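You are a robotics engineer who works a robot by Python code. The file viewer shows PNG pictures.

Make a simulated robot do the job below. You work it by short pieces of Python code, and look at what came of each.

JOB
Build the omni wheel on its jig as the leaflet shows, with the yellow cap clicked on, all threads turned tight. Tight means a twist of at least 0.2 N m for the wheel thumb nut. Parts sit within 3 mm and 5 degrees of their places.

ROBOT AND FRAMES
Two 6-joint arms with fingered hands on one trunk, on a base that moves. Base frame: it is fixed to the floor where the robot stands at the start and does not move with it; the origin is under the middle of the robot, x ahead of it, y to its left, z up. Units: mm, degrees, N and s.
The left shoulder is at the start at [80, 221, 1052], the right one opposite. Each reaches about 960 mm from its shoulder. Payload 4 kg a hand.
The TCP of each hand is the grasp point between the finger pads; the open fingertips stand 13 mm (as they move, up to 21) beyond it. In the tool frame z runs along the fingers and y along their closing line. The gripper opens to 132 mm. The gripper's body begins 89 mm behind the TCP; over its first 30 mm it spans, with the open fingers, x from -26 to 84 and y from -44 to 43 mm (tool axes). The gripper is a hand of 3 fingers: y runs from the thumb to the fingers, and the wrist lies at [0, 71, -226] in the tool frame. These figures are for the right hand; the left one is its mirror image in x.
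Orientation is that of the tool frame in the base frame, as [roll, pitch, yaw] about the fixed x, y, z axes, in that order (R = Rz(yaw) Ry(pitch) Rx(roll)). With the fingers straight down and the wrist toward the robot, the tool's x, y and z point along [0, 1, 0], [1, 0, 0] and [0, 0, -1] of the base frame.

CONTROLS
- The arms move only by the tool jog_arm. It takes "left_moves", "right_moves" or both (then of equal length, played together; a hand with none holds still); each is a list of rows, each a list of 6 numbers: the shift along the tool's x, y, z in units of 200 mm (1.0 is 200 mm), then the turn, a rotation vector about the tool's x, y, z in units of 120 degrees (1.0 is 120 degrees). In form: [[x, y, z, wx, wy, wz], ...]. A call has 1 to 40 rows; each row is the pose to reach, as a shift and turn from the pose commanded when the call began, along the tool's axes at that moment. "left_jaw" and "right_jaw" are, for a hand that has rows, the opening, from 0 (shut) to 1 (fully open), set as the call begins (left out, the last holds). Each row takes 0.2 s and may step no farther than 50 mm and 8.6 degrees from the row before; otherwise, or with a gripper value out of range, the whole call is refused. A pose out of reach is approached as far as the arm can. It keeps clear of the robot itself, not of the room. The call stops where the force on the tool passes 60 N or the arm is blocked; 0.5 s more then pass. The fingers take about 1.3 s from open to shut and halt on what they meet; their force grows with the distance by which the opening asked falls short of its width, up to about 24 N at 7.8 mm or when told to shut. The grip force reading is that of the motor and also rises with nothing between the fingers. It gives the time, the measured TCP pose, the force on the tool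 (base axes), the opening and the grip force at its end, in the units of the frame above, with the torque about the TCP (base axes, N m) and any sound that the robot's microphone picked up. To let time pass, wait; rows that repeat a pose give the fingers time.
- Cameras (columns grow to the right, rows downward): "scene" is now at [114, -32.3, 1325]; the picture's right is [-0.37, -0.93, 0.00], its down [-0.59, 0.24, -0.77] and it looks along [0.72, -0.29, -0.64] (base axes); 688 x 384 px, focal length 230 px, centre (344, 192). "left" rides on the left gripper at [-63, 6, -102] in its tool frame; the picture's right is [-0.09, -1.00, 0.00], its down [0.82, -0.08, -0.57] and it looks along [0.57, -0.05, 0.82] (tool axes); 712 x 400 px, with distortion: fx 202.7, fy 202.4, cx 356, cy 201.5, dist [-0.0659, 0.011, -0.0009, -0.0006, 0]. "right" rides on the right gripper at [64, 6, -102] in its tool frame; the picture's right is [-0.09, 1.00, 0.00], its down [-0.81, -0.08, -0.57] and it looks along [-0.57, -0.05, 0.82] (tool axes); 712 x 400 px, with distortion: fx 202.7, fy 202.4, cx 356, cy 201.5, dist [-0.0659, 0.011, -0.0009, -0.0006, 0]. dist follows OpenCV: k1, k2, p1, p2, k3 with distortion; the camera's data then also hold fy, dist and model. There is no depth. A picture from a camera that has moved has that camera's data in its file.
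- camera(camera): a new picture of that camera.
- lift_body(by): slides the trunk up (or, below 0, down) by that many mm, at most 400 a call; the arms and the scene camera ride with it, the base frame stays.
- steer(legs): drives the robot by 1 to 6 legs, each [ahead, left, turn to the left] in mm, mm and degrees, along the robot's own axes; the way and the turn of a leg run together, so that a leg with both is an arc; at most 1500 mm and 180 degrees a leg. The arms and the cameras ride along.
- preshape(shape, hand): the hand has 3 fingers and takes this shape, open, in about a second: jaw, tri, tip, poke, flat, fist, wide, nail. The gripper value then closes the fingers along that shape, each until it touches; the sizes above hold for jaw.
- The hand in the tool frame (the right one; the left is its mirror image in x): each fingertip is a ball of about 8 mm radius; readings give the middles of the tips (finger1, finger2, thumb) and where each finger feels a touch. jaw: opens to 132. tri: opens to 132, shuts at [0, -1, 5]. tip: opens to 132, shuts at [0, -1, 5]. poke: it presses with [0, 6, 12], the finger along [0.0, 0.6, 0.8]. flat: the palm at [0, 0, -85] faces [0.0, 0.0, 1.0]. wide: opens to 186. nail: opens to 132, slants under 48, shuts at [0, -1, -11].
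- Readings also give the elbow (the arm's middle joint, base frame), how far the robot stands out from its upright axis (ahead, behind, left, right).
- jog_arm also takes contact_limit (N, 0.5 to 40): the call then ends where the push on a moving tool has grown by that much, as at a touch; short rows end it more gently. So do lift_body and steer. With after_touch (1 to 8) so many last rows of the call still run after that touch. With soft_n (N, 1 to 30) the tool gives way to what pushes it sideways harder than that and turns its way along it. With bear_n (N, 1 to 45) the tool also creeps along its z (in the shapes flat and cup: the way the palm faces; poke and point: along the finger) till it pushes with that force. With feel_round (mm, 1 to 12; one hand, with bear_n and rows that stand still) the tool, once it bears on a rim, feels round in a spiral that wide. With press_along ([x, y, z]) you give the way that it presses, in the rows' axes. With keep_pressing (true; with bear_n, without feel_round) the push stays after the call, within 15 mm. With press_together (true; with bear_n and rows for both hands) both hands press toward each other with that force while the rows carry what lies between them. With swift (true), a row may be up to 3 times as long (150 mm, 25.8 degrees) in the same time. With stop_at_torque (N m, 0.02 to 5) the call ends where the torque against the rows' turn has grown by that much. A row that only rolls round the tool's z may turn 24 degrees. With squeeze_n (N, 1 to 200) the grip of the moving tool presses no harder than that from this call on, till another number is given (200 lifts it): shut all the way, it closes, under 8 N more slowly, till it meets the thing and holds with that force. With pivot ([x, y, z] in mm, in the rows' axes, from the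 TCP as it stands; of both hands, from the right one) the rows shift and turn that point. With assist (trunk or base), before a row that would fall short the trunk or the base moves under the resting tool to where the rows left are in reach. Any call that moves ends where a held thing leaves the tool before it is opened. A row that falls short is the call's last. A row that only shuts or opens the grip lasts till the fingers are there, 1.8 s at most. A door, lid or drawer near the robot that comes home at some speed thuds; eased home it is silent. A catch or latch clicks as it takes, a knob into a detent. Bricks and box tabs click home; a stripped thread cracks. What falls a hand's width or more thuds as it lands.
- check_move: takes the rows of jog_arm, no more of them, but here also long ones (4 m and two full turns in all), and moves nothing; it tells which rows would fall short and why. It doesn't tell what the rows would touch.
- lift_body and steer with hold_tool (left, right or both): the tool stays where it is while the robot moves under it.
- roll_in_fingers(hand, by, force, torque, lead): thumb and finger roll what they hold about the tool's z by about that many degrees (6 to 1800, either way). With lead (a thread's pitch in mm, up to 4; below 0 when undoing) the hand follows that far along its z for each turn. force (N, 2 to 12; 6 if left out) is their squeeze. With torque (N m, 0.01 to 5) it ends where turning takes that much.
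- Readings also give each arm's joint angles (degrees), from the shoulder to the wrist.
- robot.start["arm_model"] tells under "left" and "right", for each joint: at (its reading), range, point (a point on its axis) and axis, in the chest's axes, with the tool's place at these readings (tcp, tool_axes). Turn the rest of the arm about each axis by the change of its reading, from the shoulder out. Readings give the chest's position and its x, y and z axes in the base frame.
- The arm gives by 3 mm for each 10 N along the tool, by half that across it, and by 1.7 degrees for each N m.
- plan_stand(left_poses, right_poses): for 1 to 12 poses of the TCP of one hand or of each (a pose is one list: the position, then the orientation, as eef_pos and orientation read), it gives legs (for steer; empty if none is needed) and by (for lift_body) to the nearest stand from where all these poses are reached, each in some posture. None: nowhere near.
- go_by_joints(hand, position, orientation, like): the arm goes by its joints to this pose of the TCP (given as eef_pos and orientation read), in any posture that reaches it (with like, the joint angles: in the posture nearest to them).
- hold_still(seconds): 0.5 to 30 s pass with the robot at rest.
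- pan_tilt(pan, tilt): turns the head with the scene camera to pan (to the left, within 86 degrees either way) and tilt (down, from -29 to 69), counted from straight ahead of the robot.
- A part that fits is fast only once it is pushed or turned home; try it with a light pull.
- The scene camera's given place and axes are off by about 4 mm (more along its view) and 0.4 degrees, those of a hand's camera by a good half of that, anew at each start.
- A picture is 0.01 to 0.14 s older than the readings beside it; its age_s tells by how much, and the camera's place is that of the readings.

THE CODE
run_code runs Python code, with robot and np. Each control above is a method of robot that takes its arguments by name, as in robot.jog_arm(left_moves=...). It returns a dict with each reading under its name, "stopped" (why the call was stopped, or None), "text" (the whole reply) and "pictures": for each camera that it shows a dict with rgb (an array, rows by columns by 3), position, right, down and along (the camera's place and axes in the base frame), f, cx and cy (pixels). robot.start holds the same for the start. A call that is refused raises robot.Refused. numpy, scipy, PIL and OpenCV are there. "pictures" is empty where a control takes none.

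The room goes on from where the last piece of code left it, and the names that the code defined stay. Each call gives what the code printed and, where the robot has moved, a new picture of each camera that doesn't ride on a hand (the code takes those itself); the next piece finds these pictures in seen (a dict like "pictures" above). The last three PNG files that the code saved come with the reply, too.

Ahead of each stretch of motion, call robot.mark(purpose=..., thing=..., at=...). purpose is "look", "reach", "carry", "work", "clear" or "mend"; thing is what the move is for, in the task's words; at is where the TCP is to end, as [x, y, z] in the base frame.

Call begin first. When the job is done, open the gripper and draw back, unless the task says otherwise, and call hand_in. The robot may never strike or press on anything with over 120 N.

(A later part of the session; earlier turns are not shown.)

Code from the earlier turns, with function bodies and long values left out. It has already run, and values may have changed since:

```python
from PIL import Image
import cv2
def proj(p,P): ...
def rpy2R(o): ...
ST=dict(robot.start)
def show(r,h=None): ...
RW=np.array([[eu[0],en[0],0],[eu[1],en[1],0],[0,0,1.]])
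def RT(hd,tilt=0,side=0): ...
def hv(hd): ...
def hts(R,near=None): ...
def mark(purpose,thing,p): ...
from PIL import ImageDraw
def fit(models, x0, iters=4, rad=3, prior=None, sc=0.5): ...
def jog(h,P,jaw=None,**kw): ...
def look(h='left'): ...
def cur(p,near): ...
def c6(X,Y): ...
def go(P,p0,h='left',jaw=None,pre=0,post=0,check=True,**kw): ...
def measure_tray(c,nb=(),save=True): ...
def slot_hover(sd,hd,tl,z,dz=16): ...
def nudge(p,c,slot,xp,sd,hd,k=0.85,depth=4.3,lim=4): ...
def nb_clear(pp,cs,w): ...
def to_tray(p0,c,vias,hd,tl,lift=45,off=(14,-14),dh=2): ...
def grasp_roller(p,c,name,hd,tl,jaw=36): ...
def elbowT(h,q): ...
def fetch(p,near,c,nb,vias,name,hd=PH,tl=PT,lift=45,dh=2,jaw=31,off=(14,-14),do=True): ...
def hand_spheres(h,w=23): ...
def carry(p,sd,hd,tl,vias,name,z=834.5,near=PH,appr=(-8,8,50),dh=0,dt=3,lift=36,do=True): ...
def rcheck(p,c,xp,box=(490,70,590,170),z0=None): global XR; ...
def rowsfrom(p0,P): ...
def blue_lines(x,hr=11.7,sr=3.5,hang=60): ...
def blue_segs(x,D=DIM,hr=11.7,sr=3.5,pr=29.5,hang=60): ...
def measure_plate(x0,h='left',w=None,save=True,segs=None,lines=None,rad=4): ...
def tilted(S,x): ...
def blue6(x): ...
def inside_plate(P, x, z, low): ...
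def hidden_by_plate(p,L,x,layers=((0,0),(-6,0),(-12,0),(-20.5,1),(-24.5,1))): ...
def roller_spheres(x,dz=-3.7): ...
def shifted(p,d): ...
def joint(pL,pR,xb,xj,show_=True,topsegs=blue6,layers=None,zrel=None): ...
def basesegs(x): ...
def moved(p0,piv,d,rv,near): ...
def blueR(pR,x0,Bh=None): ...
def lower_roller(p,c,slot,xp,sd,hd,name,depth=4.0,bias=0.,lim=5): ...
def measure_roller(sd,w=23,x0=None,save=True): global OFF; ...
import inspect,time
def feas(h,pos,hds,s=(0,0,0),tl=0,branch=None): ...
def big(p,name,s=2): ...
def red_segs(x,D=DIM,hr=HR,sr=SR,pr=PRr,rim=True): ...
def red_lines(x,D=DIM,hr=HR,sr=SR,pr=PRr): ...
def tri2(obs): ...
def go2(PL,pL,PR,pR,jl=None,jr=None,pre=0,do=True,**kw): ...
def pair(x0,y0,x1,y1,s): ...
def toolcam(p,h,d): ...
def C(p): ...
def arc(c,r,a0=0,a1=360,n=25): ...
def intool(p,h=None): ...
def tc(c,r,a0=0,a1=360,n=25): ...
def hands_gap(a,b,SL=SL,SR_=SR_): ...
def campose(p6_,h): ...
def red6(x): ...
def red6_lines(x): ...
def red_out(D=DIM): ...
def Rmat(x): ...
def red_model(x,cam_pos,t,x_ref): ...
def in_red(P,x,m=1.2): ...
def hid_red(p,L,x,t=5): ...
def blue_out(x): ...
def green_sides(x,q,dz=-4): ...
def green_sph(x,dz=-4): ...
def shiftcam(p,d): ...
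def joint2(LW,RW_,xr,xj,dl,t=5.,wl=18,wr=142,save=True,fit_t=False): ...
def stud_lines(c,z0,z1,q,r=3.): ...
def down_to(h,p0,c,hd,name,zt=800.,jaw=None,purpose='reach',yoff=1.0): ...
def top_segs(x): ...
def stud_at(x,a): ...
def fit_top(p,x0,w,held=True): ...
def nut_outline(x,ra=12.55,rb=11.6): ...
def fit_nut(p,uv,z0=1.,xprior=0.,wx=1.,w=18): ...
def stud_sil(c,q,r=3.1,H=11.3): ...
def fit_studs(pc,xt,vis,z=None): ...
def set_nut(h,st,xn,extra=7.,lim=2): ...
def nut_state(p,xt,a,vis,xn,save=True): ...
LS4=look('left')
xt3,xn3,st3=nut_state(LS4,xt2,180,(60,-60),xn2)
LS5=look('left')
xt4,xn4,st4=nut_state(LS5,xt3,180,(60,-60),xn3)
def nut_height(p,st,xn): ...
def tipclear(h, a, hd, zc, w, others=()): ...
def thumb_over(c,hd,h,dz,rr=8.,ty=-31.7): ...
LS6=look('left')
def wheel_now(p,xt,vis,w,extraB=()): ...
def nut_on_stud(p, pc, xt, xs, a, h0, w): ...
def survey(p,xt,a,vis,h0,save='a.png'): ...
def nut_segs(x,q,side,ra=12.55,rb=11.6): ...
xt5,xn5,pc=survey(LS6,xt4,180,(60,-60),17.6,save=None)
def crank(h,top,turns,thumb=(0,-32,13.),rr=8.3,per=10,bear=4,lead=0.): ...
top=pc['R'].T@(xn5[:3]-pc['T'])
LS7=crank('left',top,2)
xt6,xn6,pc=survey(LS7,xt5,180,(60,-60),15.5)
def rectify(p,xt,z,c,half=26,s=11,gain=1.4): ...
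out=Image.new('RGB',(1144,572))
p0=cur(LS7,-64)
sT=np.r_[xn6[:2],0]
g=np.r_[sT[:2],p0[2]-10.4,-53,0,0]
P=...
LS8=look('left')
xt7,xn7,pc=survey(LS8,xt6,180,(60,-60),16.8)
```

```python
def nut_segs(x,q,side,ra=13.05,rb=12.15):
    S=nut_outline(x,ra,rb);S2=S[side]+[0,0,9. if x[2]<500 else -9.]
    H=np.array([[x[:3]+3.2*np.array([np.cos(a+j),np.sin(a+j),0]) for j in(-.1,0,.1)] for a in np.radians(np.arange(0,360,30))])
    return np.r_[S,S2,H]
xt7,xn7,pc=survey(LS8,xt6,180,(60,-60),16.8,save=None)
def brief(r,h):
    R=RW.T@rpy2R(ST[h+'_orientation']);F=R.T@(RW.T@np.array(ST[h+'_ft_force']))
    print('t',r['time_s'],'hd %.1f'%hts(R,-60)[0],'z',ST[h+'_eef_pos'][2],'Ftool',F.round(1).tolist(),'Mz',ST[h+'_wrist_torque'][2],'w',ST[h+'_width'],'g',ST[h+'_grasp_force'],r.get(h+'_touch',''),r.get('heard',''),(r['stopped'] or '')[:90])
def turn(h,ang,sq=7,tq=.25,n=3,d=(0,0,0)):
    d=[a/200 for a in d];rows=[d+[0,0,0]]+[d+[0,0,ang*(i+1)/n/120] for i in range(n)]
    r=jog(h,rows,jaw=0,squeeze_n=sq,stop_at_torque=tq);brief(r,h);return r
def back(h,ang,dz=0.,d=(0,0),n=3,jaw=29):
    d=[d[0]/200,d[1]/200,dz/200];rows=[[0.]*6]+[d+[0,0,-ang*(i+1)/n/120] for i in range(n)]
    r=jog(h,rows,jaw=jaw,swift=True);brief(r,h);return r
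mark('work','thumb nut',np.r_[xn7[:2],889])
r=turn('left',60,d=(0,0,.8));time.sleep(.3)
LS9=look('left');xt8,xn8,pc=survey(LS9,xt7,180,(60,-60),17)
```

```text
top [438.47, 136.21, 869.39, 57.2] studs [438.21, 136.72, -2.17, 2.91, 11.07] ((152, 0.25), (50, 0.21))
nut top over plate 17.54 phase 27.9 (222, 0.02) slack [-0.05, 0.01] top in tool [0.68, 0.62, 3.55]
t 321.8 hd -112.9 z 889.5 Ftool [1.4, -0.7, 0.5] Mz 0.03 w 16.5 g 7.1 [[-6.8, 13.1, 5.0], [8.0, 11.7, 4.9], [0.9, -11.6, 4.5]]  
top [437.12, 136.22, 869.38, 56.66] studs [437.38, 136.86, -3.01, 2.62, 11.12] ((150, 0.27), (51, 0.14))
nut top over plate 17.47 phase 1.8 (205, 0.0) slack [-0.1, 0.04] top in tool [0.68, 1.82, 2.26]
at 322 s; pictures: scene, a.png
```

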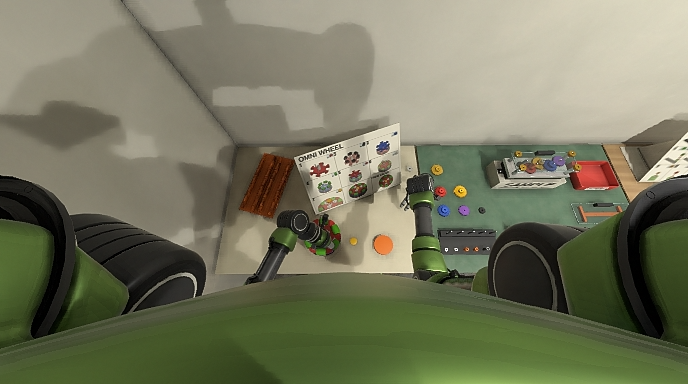

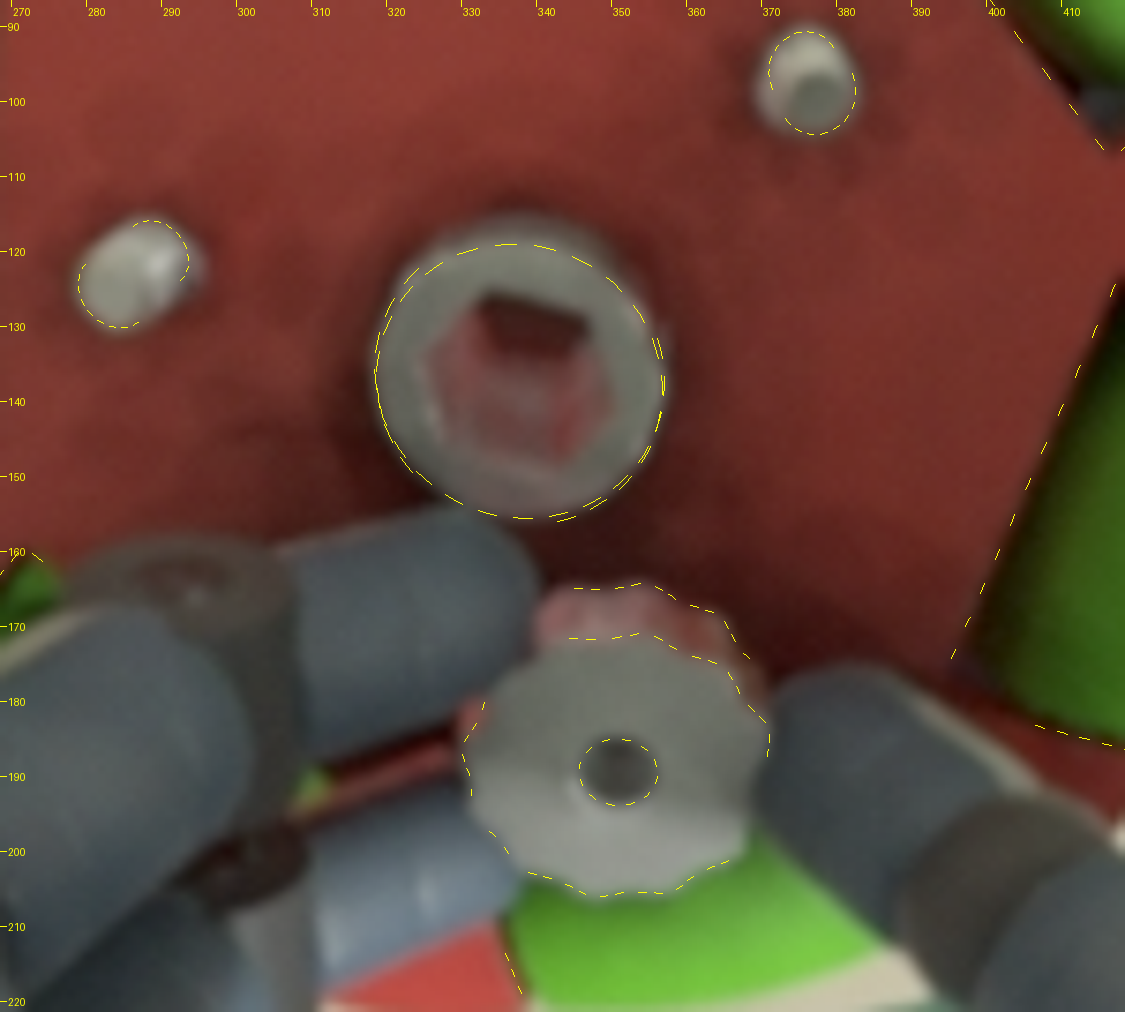

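```python
def strokes(h,n,ang,pitch=1.,prev=None,**kw):
    prev=ang if prev is None else prev
    for i in range(n):
        r=back(h,prev,dz=pitch*ang/360)
        if r['stopped']: return r
        r=turn(h,ang,**kw);prev=ang
        if r['stopped'] or r.get('heard'): return r
    return r
r=strokes('left',6,60);time.sleep(.3)
LS10=look('left');xt9,xn9,pc=survey(LS10,xt8,180,(60,-60),16.5)
```

```text
t 324.1 hd -53.1 z 889.6 Ftool [-0.1, -0.1, -0.7] Mz -0.07 w 28.4 g 0.0 [None, [15.7, 22.6, 14.8], None]  
t 326.2 hd -113.1 z 889.7 Ftool [2.5, 1.9, -0.7] Mz 0.05 w 16.7 g 7.0 [[-7.6, 12.4, 5.1], [7.5, 11.5, 5.0], [-0.3, -10.1, 3.0]]  
t 328.6 hd -53.0 z 889.3 Ftool [-0.2, -0.0, -0.3] Mz -0.02 w 28.6 g 0.1 [None, [16.4, 22.3, 14.4], None]  
t 330.4 hd -112.9 z 887.6 Ftool [3.9, 2.5, -0.3] Mz 0.05 w 16.7 g 7.2 [[-8.6, 13.2, 5.8], [6.7, 9.3, 4.8], [-1.0, -11.3, 3.9]]  
t 333.8 hd -53.1 z 890.0 Ftool [0.2, -0.4, -0.4] Mz 0.01 w 28.1 g 0.0 [None, [16.8, 22.5, 13.8], None]  
t 335.8 hd -113.2 z 888.0 Ftool [1.1, 3.3, -0.5] Mz 0.04 w 18.8 g 7.1 [[-8.1, 11.9, 6.0], [7.2, 9.1, 4.8], [0.0, -12.0, 3.0]]  
t 337.9 hd -53.1 z 889.4 Ftool [0.1, -0.4, 0.4] Mz -0.02 w 29.0 g 0.0 [None, [16.3, 22.5, 14.1], None]  
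t 340.3 hd -113.3 z 889.6 Ftool [-0.1, 3.6, 0.9] Mz 0.05 w 17.0 g 7.2 [[-7.8, 12.5, 5.8], [8.0, 9.9, 5.6], [-0.6, -12.8, 4.3]]  
t 342.7 hd -53.1 z 888.4 Ftool [-1.7, 1.9, -2.0] Mz -0.06 w 28.5 g 0.0 [None, [16.0, 22.7, 13.4], None]  
t 344.6 hd -112.9 z 887.7 Ftool [1.0, 2.1, 0.2] Mz 0.03 w 17.9 g 6.8 [[-7.6, 10.5, 4.9], [7.3, 10.5, 5.6], [-0.3, -13.4, 4.0]]  
t 346.7 hd -52.8 z 888.9 Ftool [-0.8, 0.1, -1.2] Mz -0.02 w 29.8 g 0.0 [None, [15.6, 22.0, 13.9], None]  
t 348.8 hd -113.1 z 886.8 Ftool [1.7, 1.1, 0.5] Mz 0.02 w 17.6 g 4.3 [[-8.9, 10.7, 6.2], [8.0, 10.0, 5.5], [-1.2, -11.9, 3.2]]  
top [437.11, 137.07, 869.97, 59.19] studs [437.04, 137.49, -0.63, 3.12, 11.15] ((147, 0.25), (51, 0.3))
nut top over plate 16.48 phase 7.3 (215, 0.0) slack [-0.45, 0.16] top in tool [0.22, 0.63, 1.22]
at 349 s; pictures: scene, a.png
```

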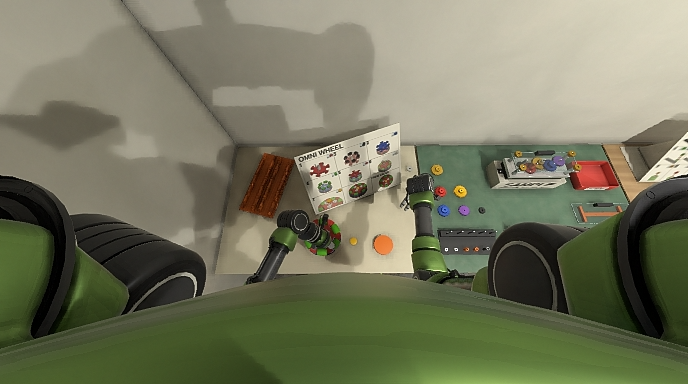

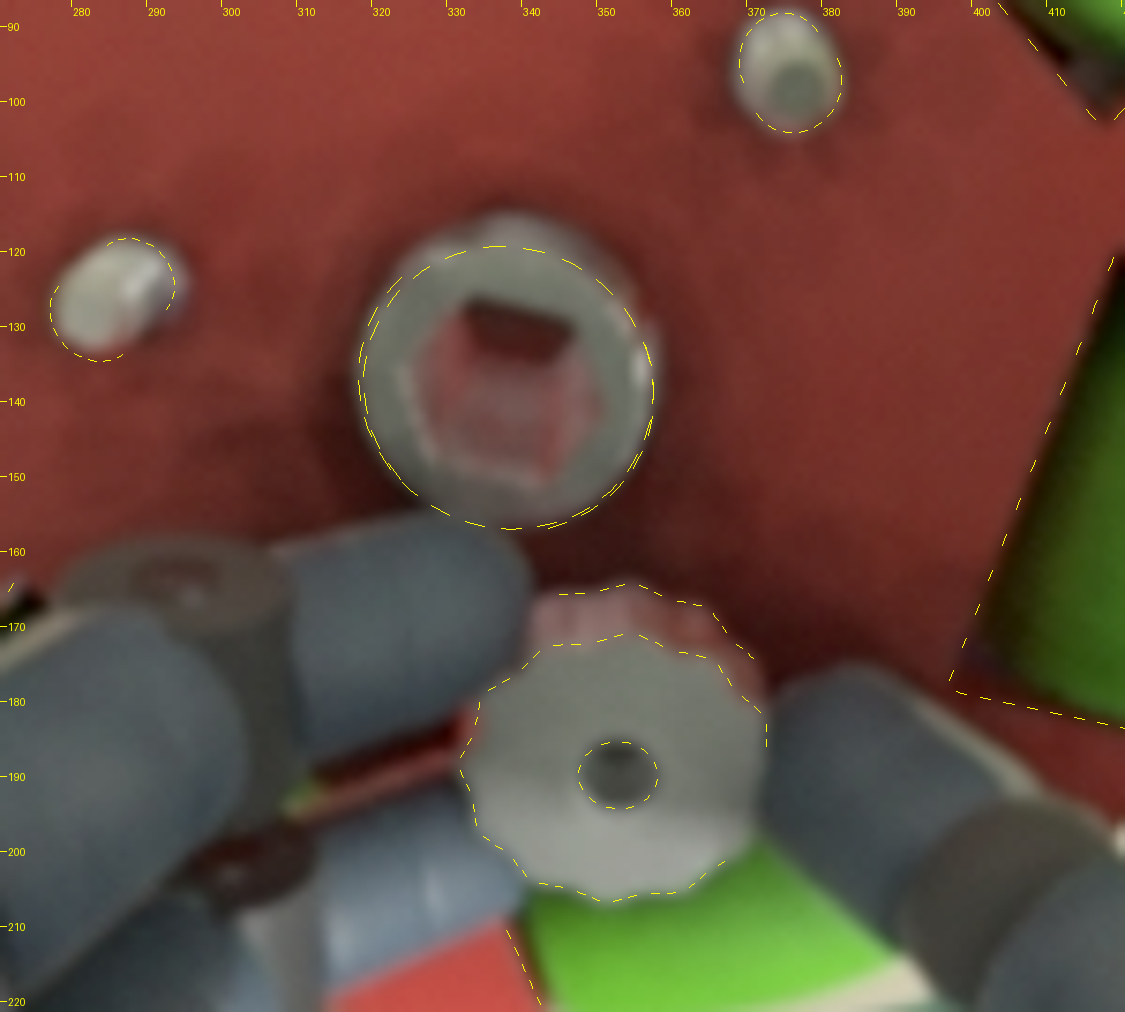

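```python
r=back('left',55,dz=-1.8,d=(0.3,0.4));r=turn('left',54)
if not r['stopped']: r=strokes('left',9,54)
time.sleep(.3)
LS11=look('left');xt10,xn10,pc=survey(LS11,xt9,180,(60,-60),15)
```

```text
t 351.0 hd -57.9 z 889.6 Ftool [-0.7, 1.1, -0.5] Mz 0.0 w 27.7 g 0.1   
t 353.1 hd -112.0 z 889.3 Ftool [1.5, 0.1, -0.3] Mz 0.04 w 18.3 g 6.9 [[-8.0, 12.8, 5.6], [8.2, 11.1, 4.9], [0.1, -11.9, 3.9]]  
t 355.3 hd -57.9 z 889.3 Ftool [0.2, 0.8, 0.6] Mz -0.02 w 28.6 g 0.0   
t 357.3 hd -111.7 z 889.8 Ftool [2.3, 1.6, 0.2] Mz 0.03 w 18.9 g 6.8 [[-8.9, 12.4, 5.1], [7.2, 13.1, 5.2], [0.5, -10.9, 3.9]]  
t 359.4 hd -58.1 z 890.0 Ftool [0.8, 0.3, 0.2] Mz 0.0 w 28.9 g 0.1   
t 361.0 hd -111.8 z 889.4 Ftool [4.1, 2.4, 0.1] Mz 0.01 w 17.6 g 7.1 [[-8.4, 11.6, 5.6], [6.5, 11.1, 5.2], [-0.2, -10.7, 4.1]]  
t 363.5 hd -57.8 z 889.4 Ftool [0.3, -0.1, -0.1] Mz 0.0 w 29.1 g 0.1   
t 365.4 hd -112.1 z 888.0 Ftool [3.7, 2.4, -0.2] Mz 0.04 w 19.5 g 7.0 [[-9.5, 12.1, 5.2], [8.2, 11.4, 5.1], [-1.2, -11.3, 3.2]]  
t 368.3 hd -58.0 z 889.3 Ftool [-0.7, 0.2, -0.3] Mz -0.01 w 27.3 g 0.1   
t 370.0 hd -111.9 z 889.5 Ftool [3.0, 1.1, 0.3] Mz 0.02 w 17.0 g 6.6 [[-8.3, 12.8, 6.0], [7.9, 11.2, 4.6], [-1.6, -12.1, 4.8]]  
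t 372.5 hd -57.9 z 888.2 Ftool [-0.4, -0.3, -0.2] Mz 0.02 w 28.0 g 0.0   
t 374.1 hd -112.2 z 888.6 Ftool [2.8, 1.8, 0.5] Mz 0.03 w 18.1 g 7.8 [[-9.9, 12.6, 5.1], [7.9, 10.8, 4.5], [-0.9, -10.8, 3.2]]  
t 376.4 hd -58.0 z 888.5 Ftool [-0.9, -1.0, -0.1] Mz 0.0 w 26.7 g 0.0 [None, [16.5, 21.5, 14.9], None]  
t 378.2 hd -112.0 z 888.7 Ftool [2.2, 2.4, -0.5] Mz 0.05 w 16.9 g 6.4 [[-8.8, 11.9, 6.1], [8.7, 11.8, 4.5], [-1.8, -10.6, 3.7]]  
t 380.4 hd -58.1 z 888.8 Ftool [0.2, 0.2, -1.2] Mz -0.02 w 28.6 g 0.1   
t 382.4 hd -112.2 z 888.1 Ftool [1.5, 2.8, 0.5] Mz 0.06 w 17.5 g 6.8 [[-7.8, 12.0, 5.7], [8.7, 10.0, 5.2], [-1.4, -11.6, 4.3]]  
t 384.5 hd -57.8 z 889.0 Ftool [-0.5, -0.0, -1.0] Mz -0.02 w 29.5 g 0.1 [None, [15.9, 20.8, 15.7], None]  
t 386.3 hd -112.0 z 889.0 Ftool [3.1, 2.8, -0.5] Mz 0.01 w 19.3 g 6.6 [[-7.4, 13.3, 5.7], [8.0, 11.8, 5.0], [-1.3, -11.4, 3.6]]  
t 388.4 hd -58.1 z 889.7 Ftool [-0.1, 0.2, -0.5] Mz 0.01 w 29.3 g 0.0   
t 390.3 hd -112.0 z 888.2 Ftool [2.5, 1.9, -1.3] Mz 0.01 w 19.9 g 7.1 [[-8.2, 11.9, 5.0], [7.8, 11.2, 5.0], [-1.1, -10.6, 3.8]]  
top [437.34, 137.17, 869.11, 55.95] studs [437.44, 137.84, -4.35, 2.74, 11.23] ((146, 0.25), (50, 0.24))
nut top over plate 15.48 phase 14.5 (212, 0.0) slack [-0.12, 0.03] top in tool [-0.65, 1.5, 3.4]
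at 390 s; pictures: scene, a.png
```

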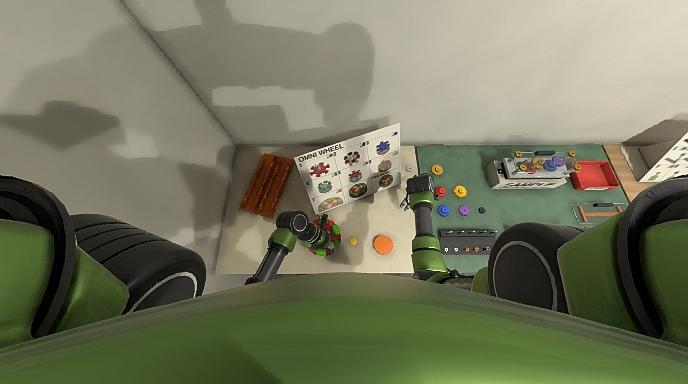

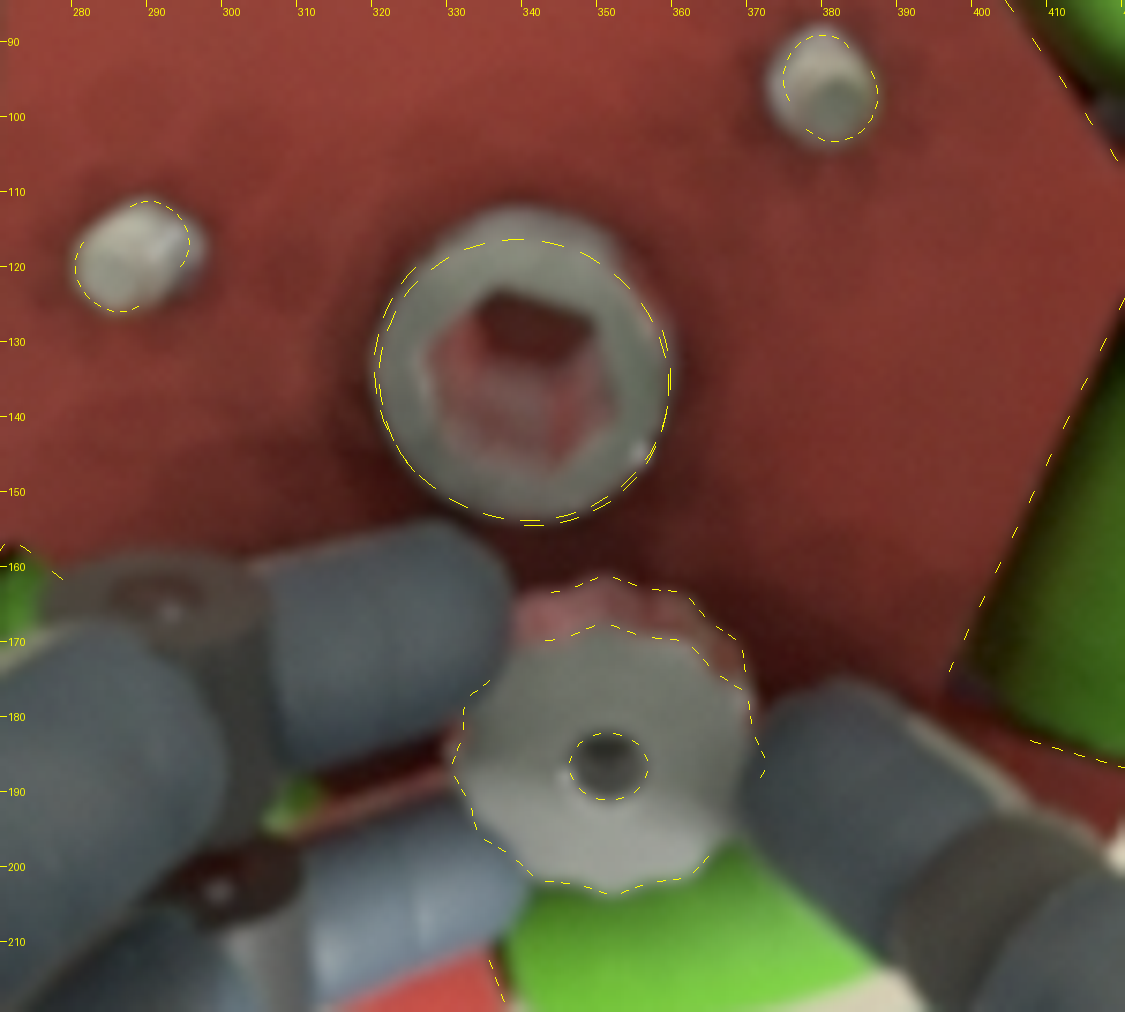

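```python
def brief(r,h):
    R=RW.T@rpy2R(ST[h+'_orientation']);F=R.T@(RW.T@np.array(ST[h+'_ft_force']))
    print('t',r['time_s'],'hd %.0f'%hts(R,-60)[0],'F',F.round(1).tolist(),'Mz',ST[h+'_wrist_torque'][2],'w',ST[h+'_width'],'g',ST[h+'_grasp_force'],'' if ST[h+'_grasp_force']>2 else r.get(h+'_touch',''),r.get('heard',''),(r['stopped'] or '')[:120])
r=strokes('left',10,50,prev=54,pitch=.9)
time.sleep(.3)
LS12=look('left');xt11,xn11,pc=survey(LS12,xt10,180,(60,-60),14.3)
```

```text
t 392.6 hd -58 F [-0.8, 1.4, -0.1] Mz -0.01 w 30.1 g 0.1 [None, [16.3, 22.2, 13.9], None]  
t 394.2 hd -108 F [3.8, 2.8, 1.0] Mz 0.02 w 18.2 g 6.9   
t 397.2 hd -58 F [-0.5, 0.5, -0.8] Mz -0.01 w 29.0 g 0.1 [None, [15.6, 22.5, 14.9], None]  
t 399.1 hd -108 F [1.7, 3.4, -0.7] Mz 0.02 w 16.8 g 7.2   
t 401.1 hd -58 F [-0.8, -0.2, 0.2] Mz 0.01 w 30.1 g 0.0 [None, [17.1, 21.8, 13.6], None]  
t 403.0 hd -108 F [2.4, 2.7, 0.2] Mz 0.01 w 18.4 g 7.3   
t 405.2 hd -58 F [-0.2, -0.5, -1.5] Mz -0.02 w 28.9 g 0.1 [None, [15.1, 22.2, 13.9], None]  
t 407.2 hd -108 F [2.0, 1.4, 0.8] Mz 0.02 w 18.7 g 6.8   
t 409.2 hd -58 F [-0.2, 0.5, -1.4] Mz -0.01 w 28.9 g 0.0 [None, [16.4, 23.4, 14.2], None]  
t 411.1 hd -108 F [3.1, 3.0, -0.2] Mz 0.04 w 17.4 g 7.1   
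t 413.7 hd -58 F [0.3, 0.0, -0.4] Mz 0.0 w 28.9 g 0.1   
t 415.5 hd -108 F [0.6, 2.8, -0.5] Mz 0.02 w 18.5 g 7.8   
t 417.5 hd -58 F [0.3, 0.4, -0.5] Mz 0.01 w 30.6 g 0.1   
t 419.4 hd -108 F [1.2, 1.6, -0.1] Mz 0.03 w 17.1 g 7.2   
t 421.4 hd -58 F [0.1, 0.5, -0.1] Mz -0.02 w 28.6 g 0.1 [None, [15.9, 21.6, 15.1], None]  
t 423.3 hd -108 F [1.2, 2.6, 0.3] Mz 0.03 w 15.3 g 6.8   
t 425.6 hd -58 F [0.3, 0.4, 0.0] Mz 0.01 w 30.9 g 0.0   
t 427.8 hd -108 F [1.6, 3.1, -0.2] Mz 0.06 w 19.3 g 6.6   
t 430.7 hd -58 F [-1.0, 0.9, 0.5] Mz -0.05 w 28.1 g 0.1   
t 432.6 hd -108 F [2.4, 2.7, -0.2] Mz 0.08 w 17.5 g 7.1   
top [438.81, 137.48, 869.91, 58.4] studs [438.77, 138.05, -1.98, 2.74, 11.21] ((148, 0.26), (51, 0.2))
nut top over plate 14.44 phase 16.5 (209, 0.0) slack [-0.11, 0.02] top in tool [-0.98, 0.82, 3.49]
at 433 s; pictures: scene, a.png
```

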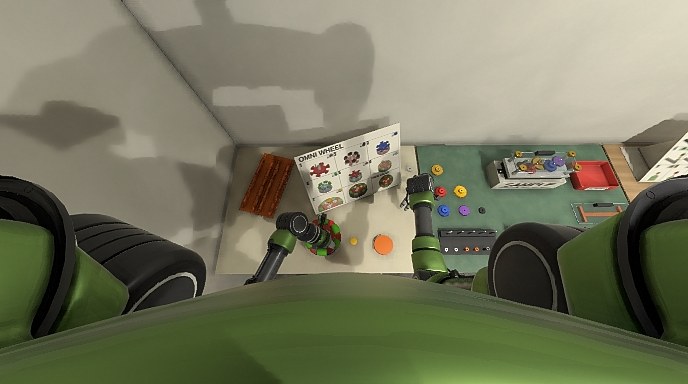

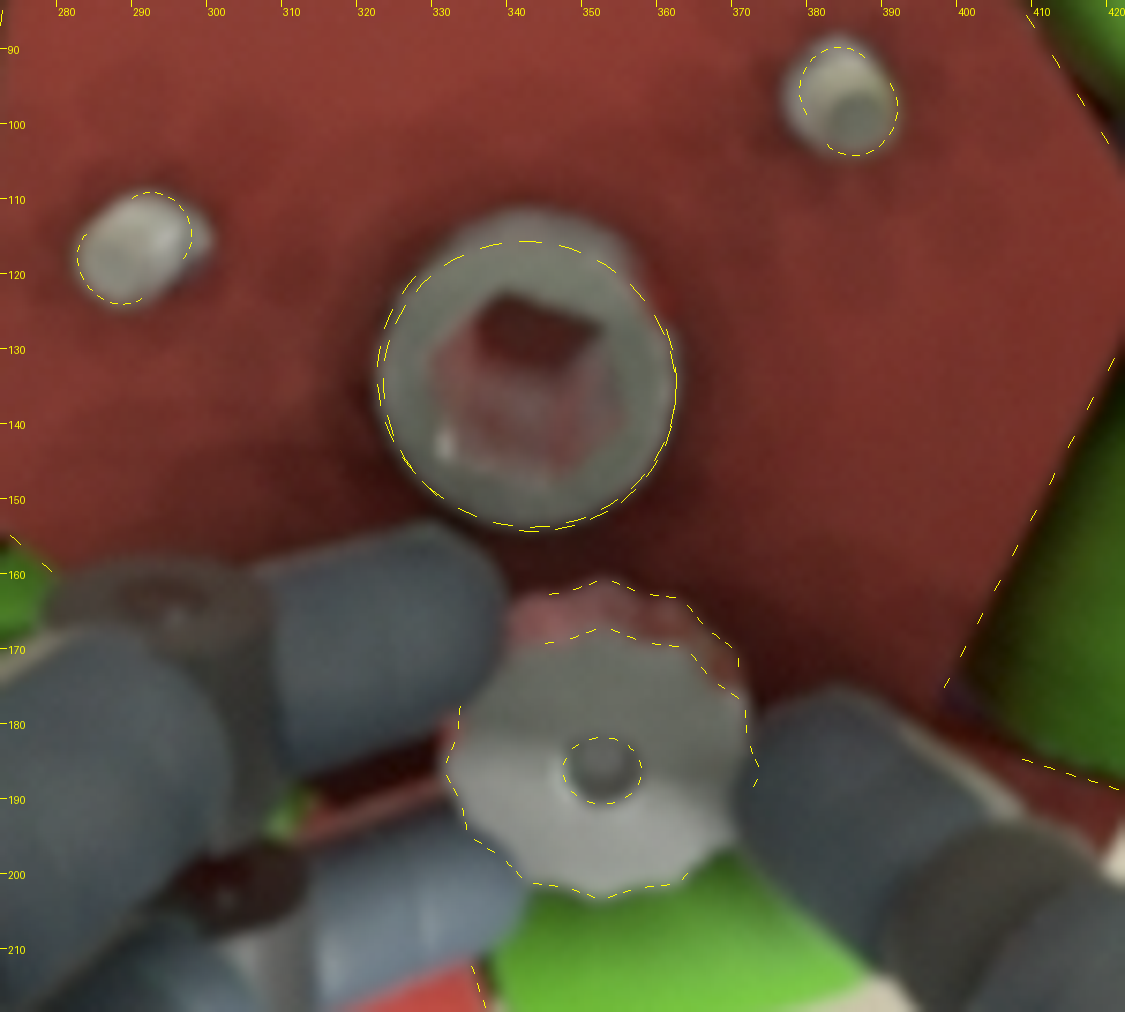

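```python
for i in range(6):
    r=back('left',50,dz=.12);r=turn('left',50,sq=11,tq=.3,n=4)
    if r['stopped'] or r.get('heard') or abs(ST['left_wrist_torque'][2])>.13: break
time.sleep(.3)
LS13=look('left');xt12,xn12,pc=survey(LS13,xt11,180,(60,-60),14)
```

```text
t 434.6 hd -58 F [-0.1, 0.6, -0.1] Mz -0.01 w 30.4 g 0.1 [None, [15.6, 22.8, 15.7], None]  
t 436.8 hd -108 F [4.1, 3.6, -0.2] Mz 0.11 w 19.7 g 10.6   
t 440.0 hd -58 F [-0.7, 0.5, -1.0] Mz 0.0 w 29.4 g 0.1 [None, [16.3, 20.7, 14.4], None]  
t 442.1 hd -108 F [5.4, 2.0, 0.3] Mz 0.16 w 19.0 g 10.9   
top [438.01, 138.11, 869.3, 57.11] studs [437.87, 138.62, -2.86, 2.84, 11.11] ((144, 0.24), (51, 0.21))
nut top over plate 14.20 phase 28.7 (211, 0.0) slack [-0.27, 0.08] top in tool [-3.65, 1.31, 3.14]
at 442 s; pictures: scene, a.png
```

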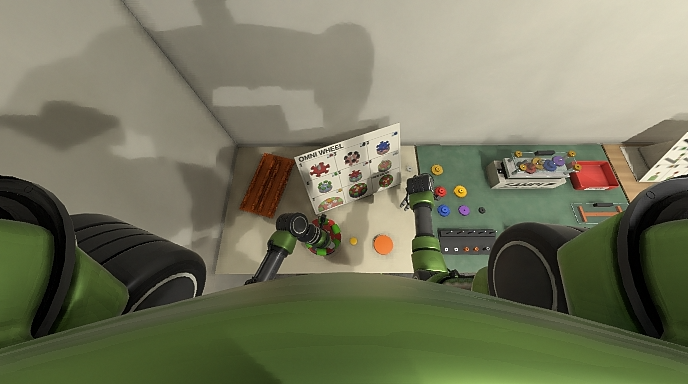

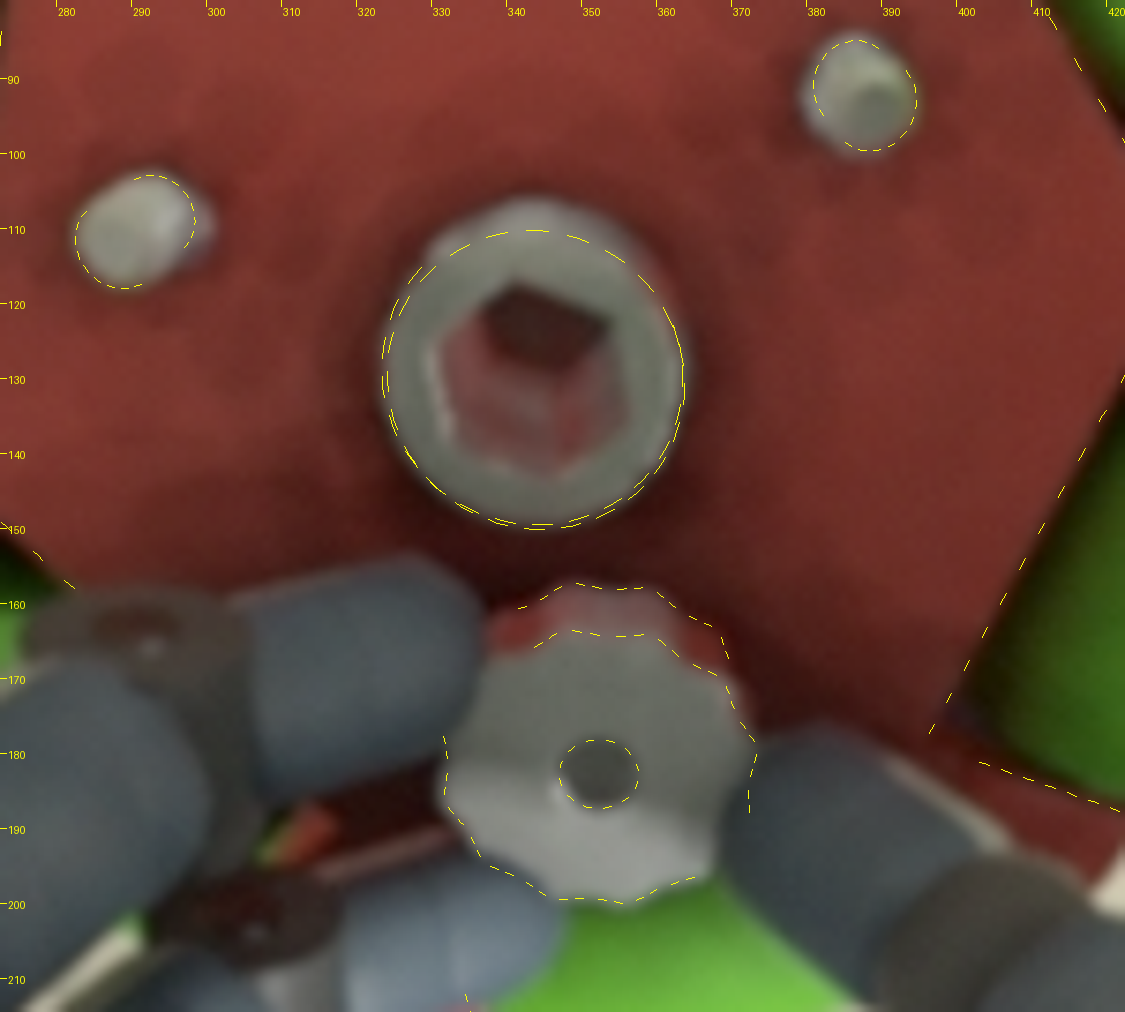

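```python
r=back('left',44,dz=.8,d=(-1.2,0.2));time.sleep(.3)
LS14=look('left');xt13,xn13,pc=survey(LS14,xt12,180,(60,-60),14.2)
```

```text
t 444.9 hd -64 F [0.3, 0.6, 0.4] Mz 0.0 w 28.6 g 0.1   
top [439.02, 137.74, 869.93, 56.99] studs [438.72, 137.98, -3.85, 2.77, 11.08] ((167, 0.28), (50, 0.18))
nut top over plate 14.67 phase 28.6 (221, 0.01) slack [0.22, 0.15] top in tool [0.46, 1.73, 2.79]
at 445 s; pictures: scene, a.png
```

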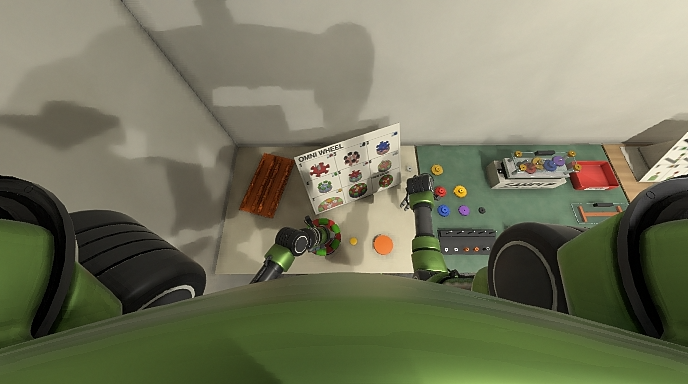

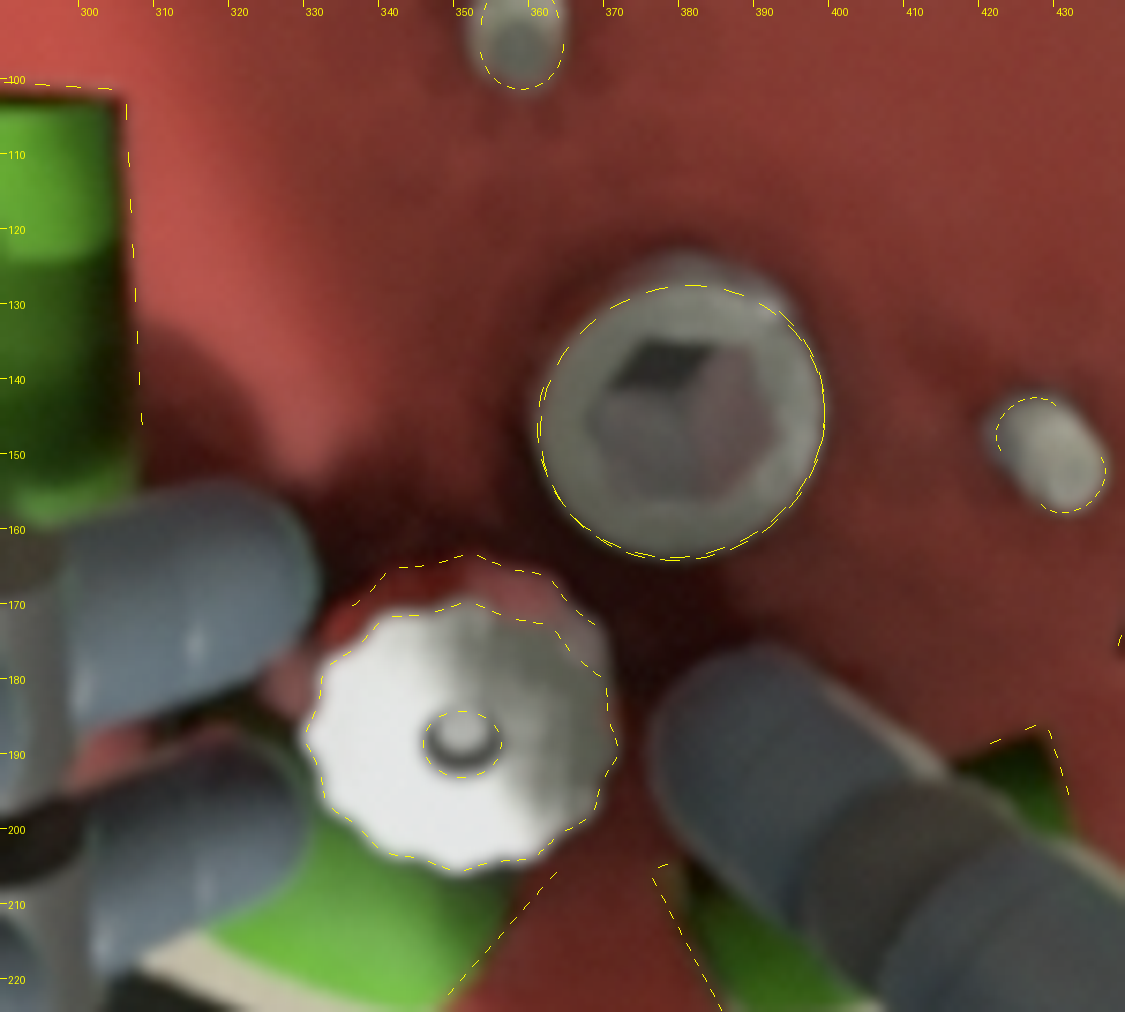

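```python
r=turn('left',40,sq=20,tq=.32,n=5);print(r.get('left_touch'));time.sleep(.3)
LS15=look('left');xt14,xn14,pc=survey(LS15,xt13,180,(60,-60),14.2)
```

```text
t 446.9 hd -104 F [2.4, -0.1, 1.0] Mz 0.24 w 18.3 g 19.8   
[[-7.8, 12.6, 5.0], [8.1, 12.7, 4.3], [0.3, -9.2, 3.0]]
top [437.87, 138.42, 869.66, 54.36] studs [437.71, 138.93, 1.03, 2.1, 11.18] ((143, 0.27), (45, 0.2))
nut top over plate 14.99 phase 15.1 (202, 0.0) slack [-2.98, 0.48] top in tool [-0.39, 2.05, 1.34]
at 447 s; pictures: scene, a.png
```

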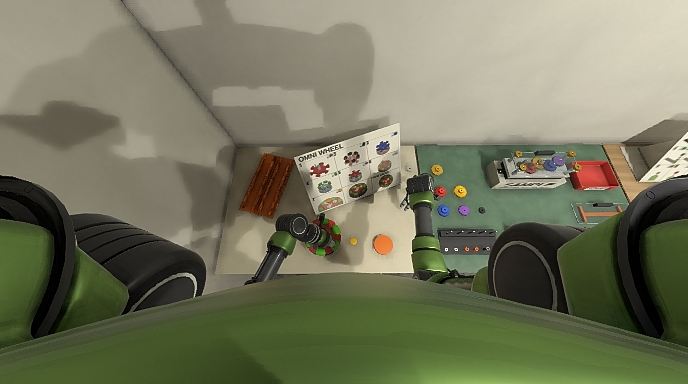

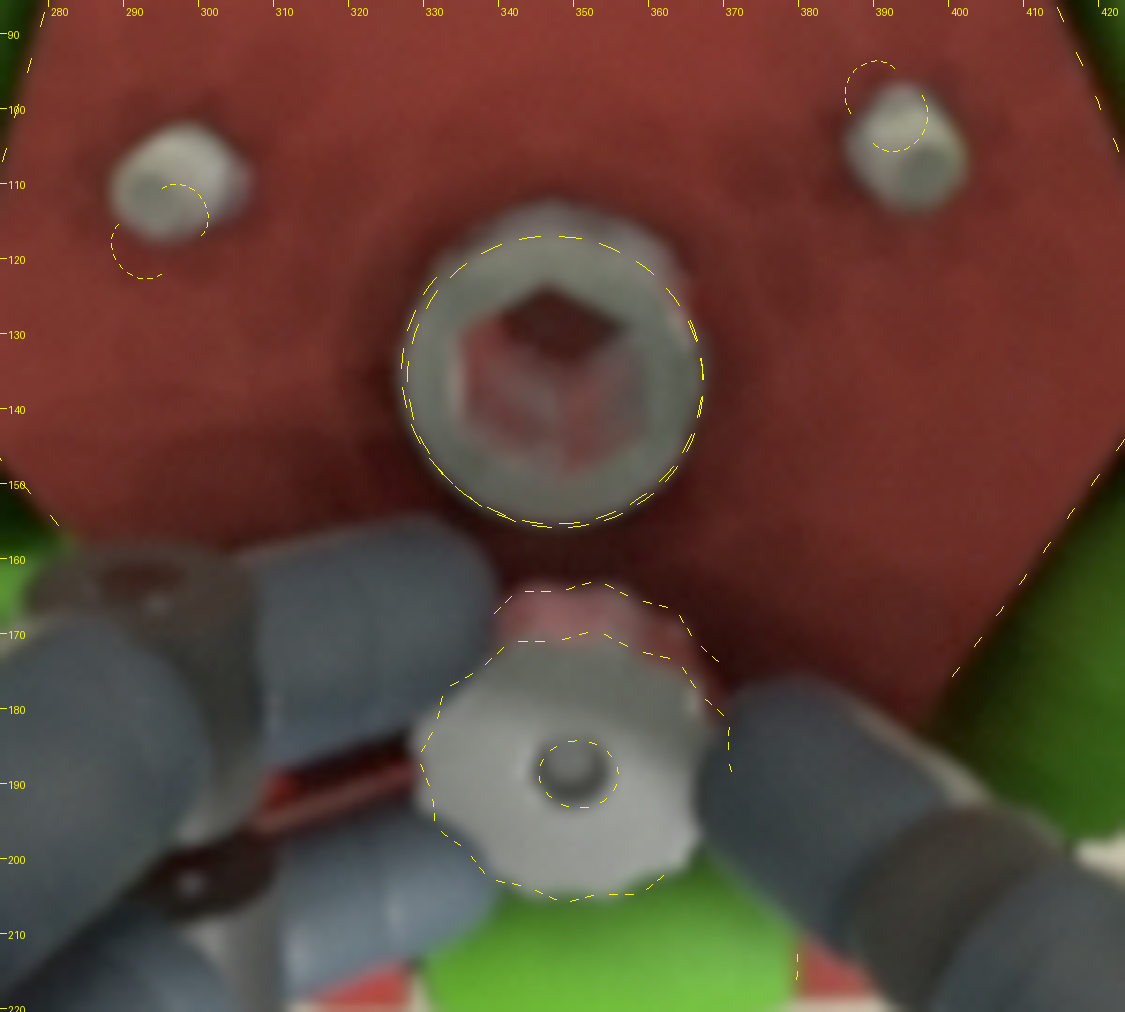

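```python
def fit_studs(pc,xt,vis,z=None):
    def lf(x,q):
        S=[]
        for a in vis:S+=stud_sil(np.r_[x[:2],xt[2]+11.3]+30*hv(a+x[2]),q,x[3])
        v=np.r_[x[:2]-q['position'][:2]];a0=np.degrees(np.arctan2(-v[0],v[1]))
        for a in np.linspace(-120,120,17):S.append([np.r_[x[:2],xt[2]+7.3]+x[4]*hv(a0+a+j) for j in(-4,0,4)])
        return np.array(S)
    x,qq=fit([(lambda x:pc,lf)],np.r_[xt[:2],xt[3]-59.9,2.95,11],iters=5,rad=2,sc=.35,prior=lambda x:np.r_[np.repeat((x[3]-2.95)*.8,6),np.repeat((x[2]-xt[3]+59.9)*.1,6)])
    return x,qq,lf(x,pc)
xt14,xn14,pc=survey(LS15,xt14,180,(60,-60),14.2,save=None)
r=back('left',40,dz=0);r=turn('left',40,sq=24,tq=.32,n=5);print(r.get('left_touch'));time.sleep(.3)
LS16=look('left');xt15,xn15,pc=survey(LS16,xt14,180,(60,-60),14.2)
```

```text
top [437.88, 138.41, 869.64, 54.36] studs [437.65, 138.92, -5.73, 2.78, 11.15] ((143, 0.26), (65, 0.14))
nut top over plate 14.14 phase 6.0 (207, 0.0) slack [-0.11, 0.02] top in tool [0.08, 2.66, 2.23]
t 449.0 hd -64 F [-1.6, -0.2, -1.4] Mz -0.05 w 29.5 g 0.1 [None, [16.0, 22.9, 13.8], None]  
t 451.6 hd -104 F [7.7, -1.5, 0.2] Mz 0.09 w 17.2 g 24.0   
[[-10.3, 14.5, 5.4], [7.9, 9.4, 6.1], [0.2, -8.6, 2.1]]
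top [436.68, 138.48, 870.1, 53.89] studs [436.51, 138.98, -6.21, 2.7, 11.13] ((144, 0.25), (63, 0.2))
nut top over plate 14.33 phase 0.6 (206, 0.0) slack [-0.11, 0.02] top in tool [-2.32, 3.62, 1.55]
at 452 s; pictures: scene, a.png
```

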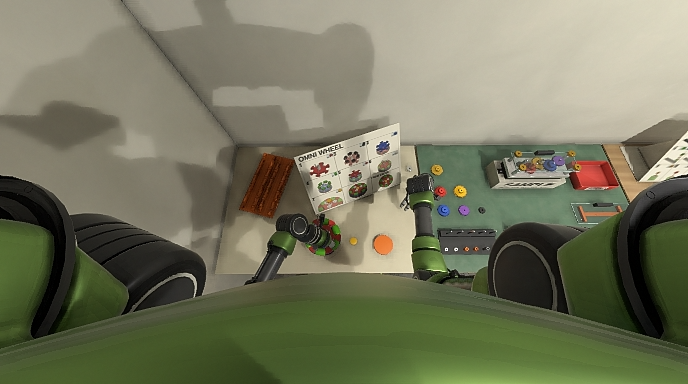

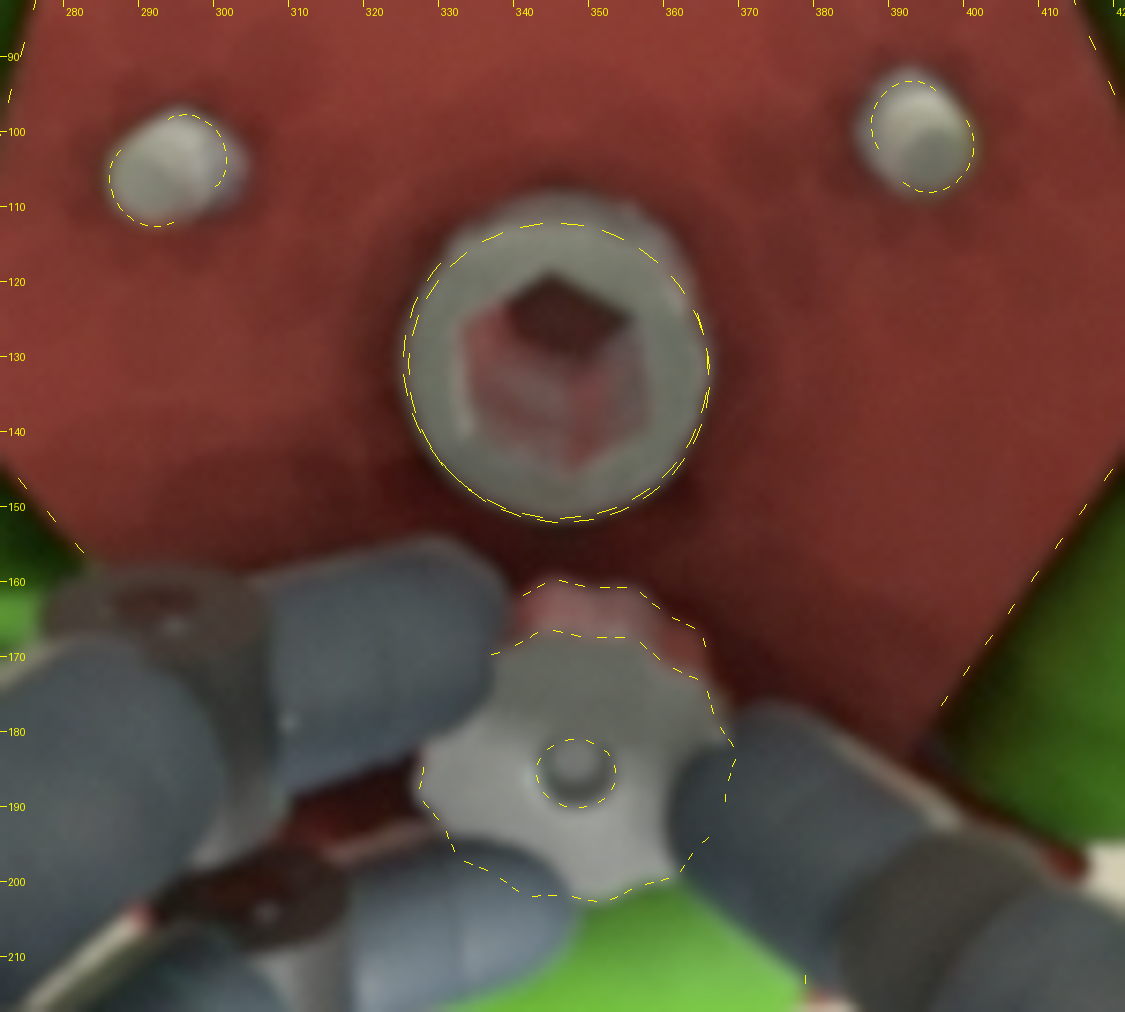

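```python
r=back('left',40,dz=0.5,d=(-0.3,0.8));time.sleep(.3)
LS17=look('left');xt16,xn16,pc=survey(LS17,xt15,180,(60,-60),14.2,save=None)
r=turn('left',42,sq=18,tq=.28,n=8);print(r.get('left_touch'));time.sleep(.3)
LS18=look('left');xt17,xn17,pc=survey(LS18,xt16,180,(60,-60),14.2)
```

```text
t 454.5 hd -64 F [-0.6, 0.5, -1.6] Mz 0.0 w 28.4 g 0.1 [None, [15.7, 21.1, 13.7], None]  
top [437.7, 137.99, 868.57, 57.52] studs [437.43, 138.3, -3.1, 2.8, 11.06] ((169, 0.28), (62, 0.16))
nut top over plate 14.51 phase 13.7 (220, 0.02) slack [0.03, 0.05] top in tool [1.71, 0.92, 2.29]
t 458.7 hd -106 F [5.9, 1.7, -0.3] Mz 0.21 w 16.4 g 18.1   
[[-8.7, 13.8, 5.3], [7.9, 9.5, 4.3], [-0.3, -10.1, 3.3]]
top [437.96, 137.7, 869.57, 53.74] studs [437.85, 138.17, -6.35, 2.8, 11.18] ((144, 0.25), (64, 0.12))
nut top over plate 14.25 phase 7.0 (206, 0.0) slack [-0.07, 0.01] top in tool [-1.27, 2.41, 2.12]
at 459 s; pictures: scene, a.png
```

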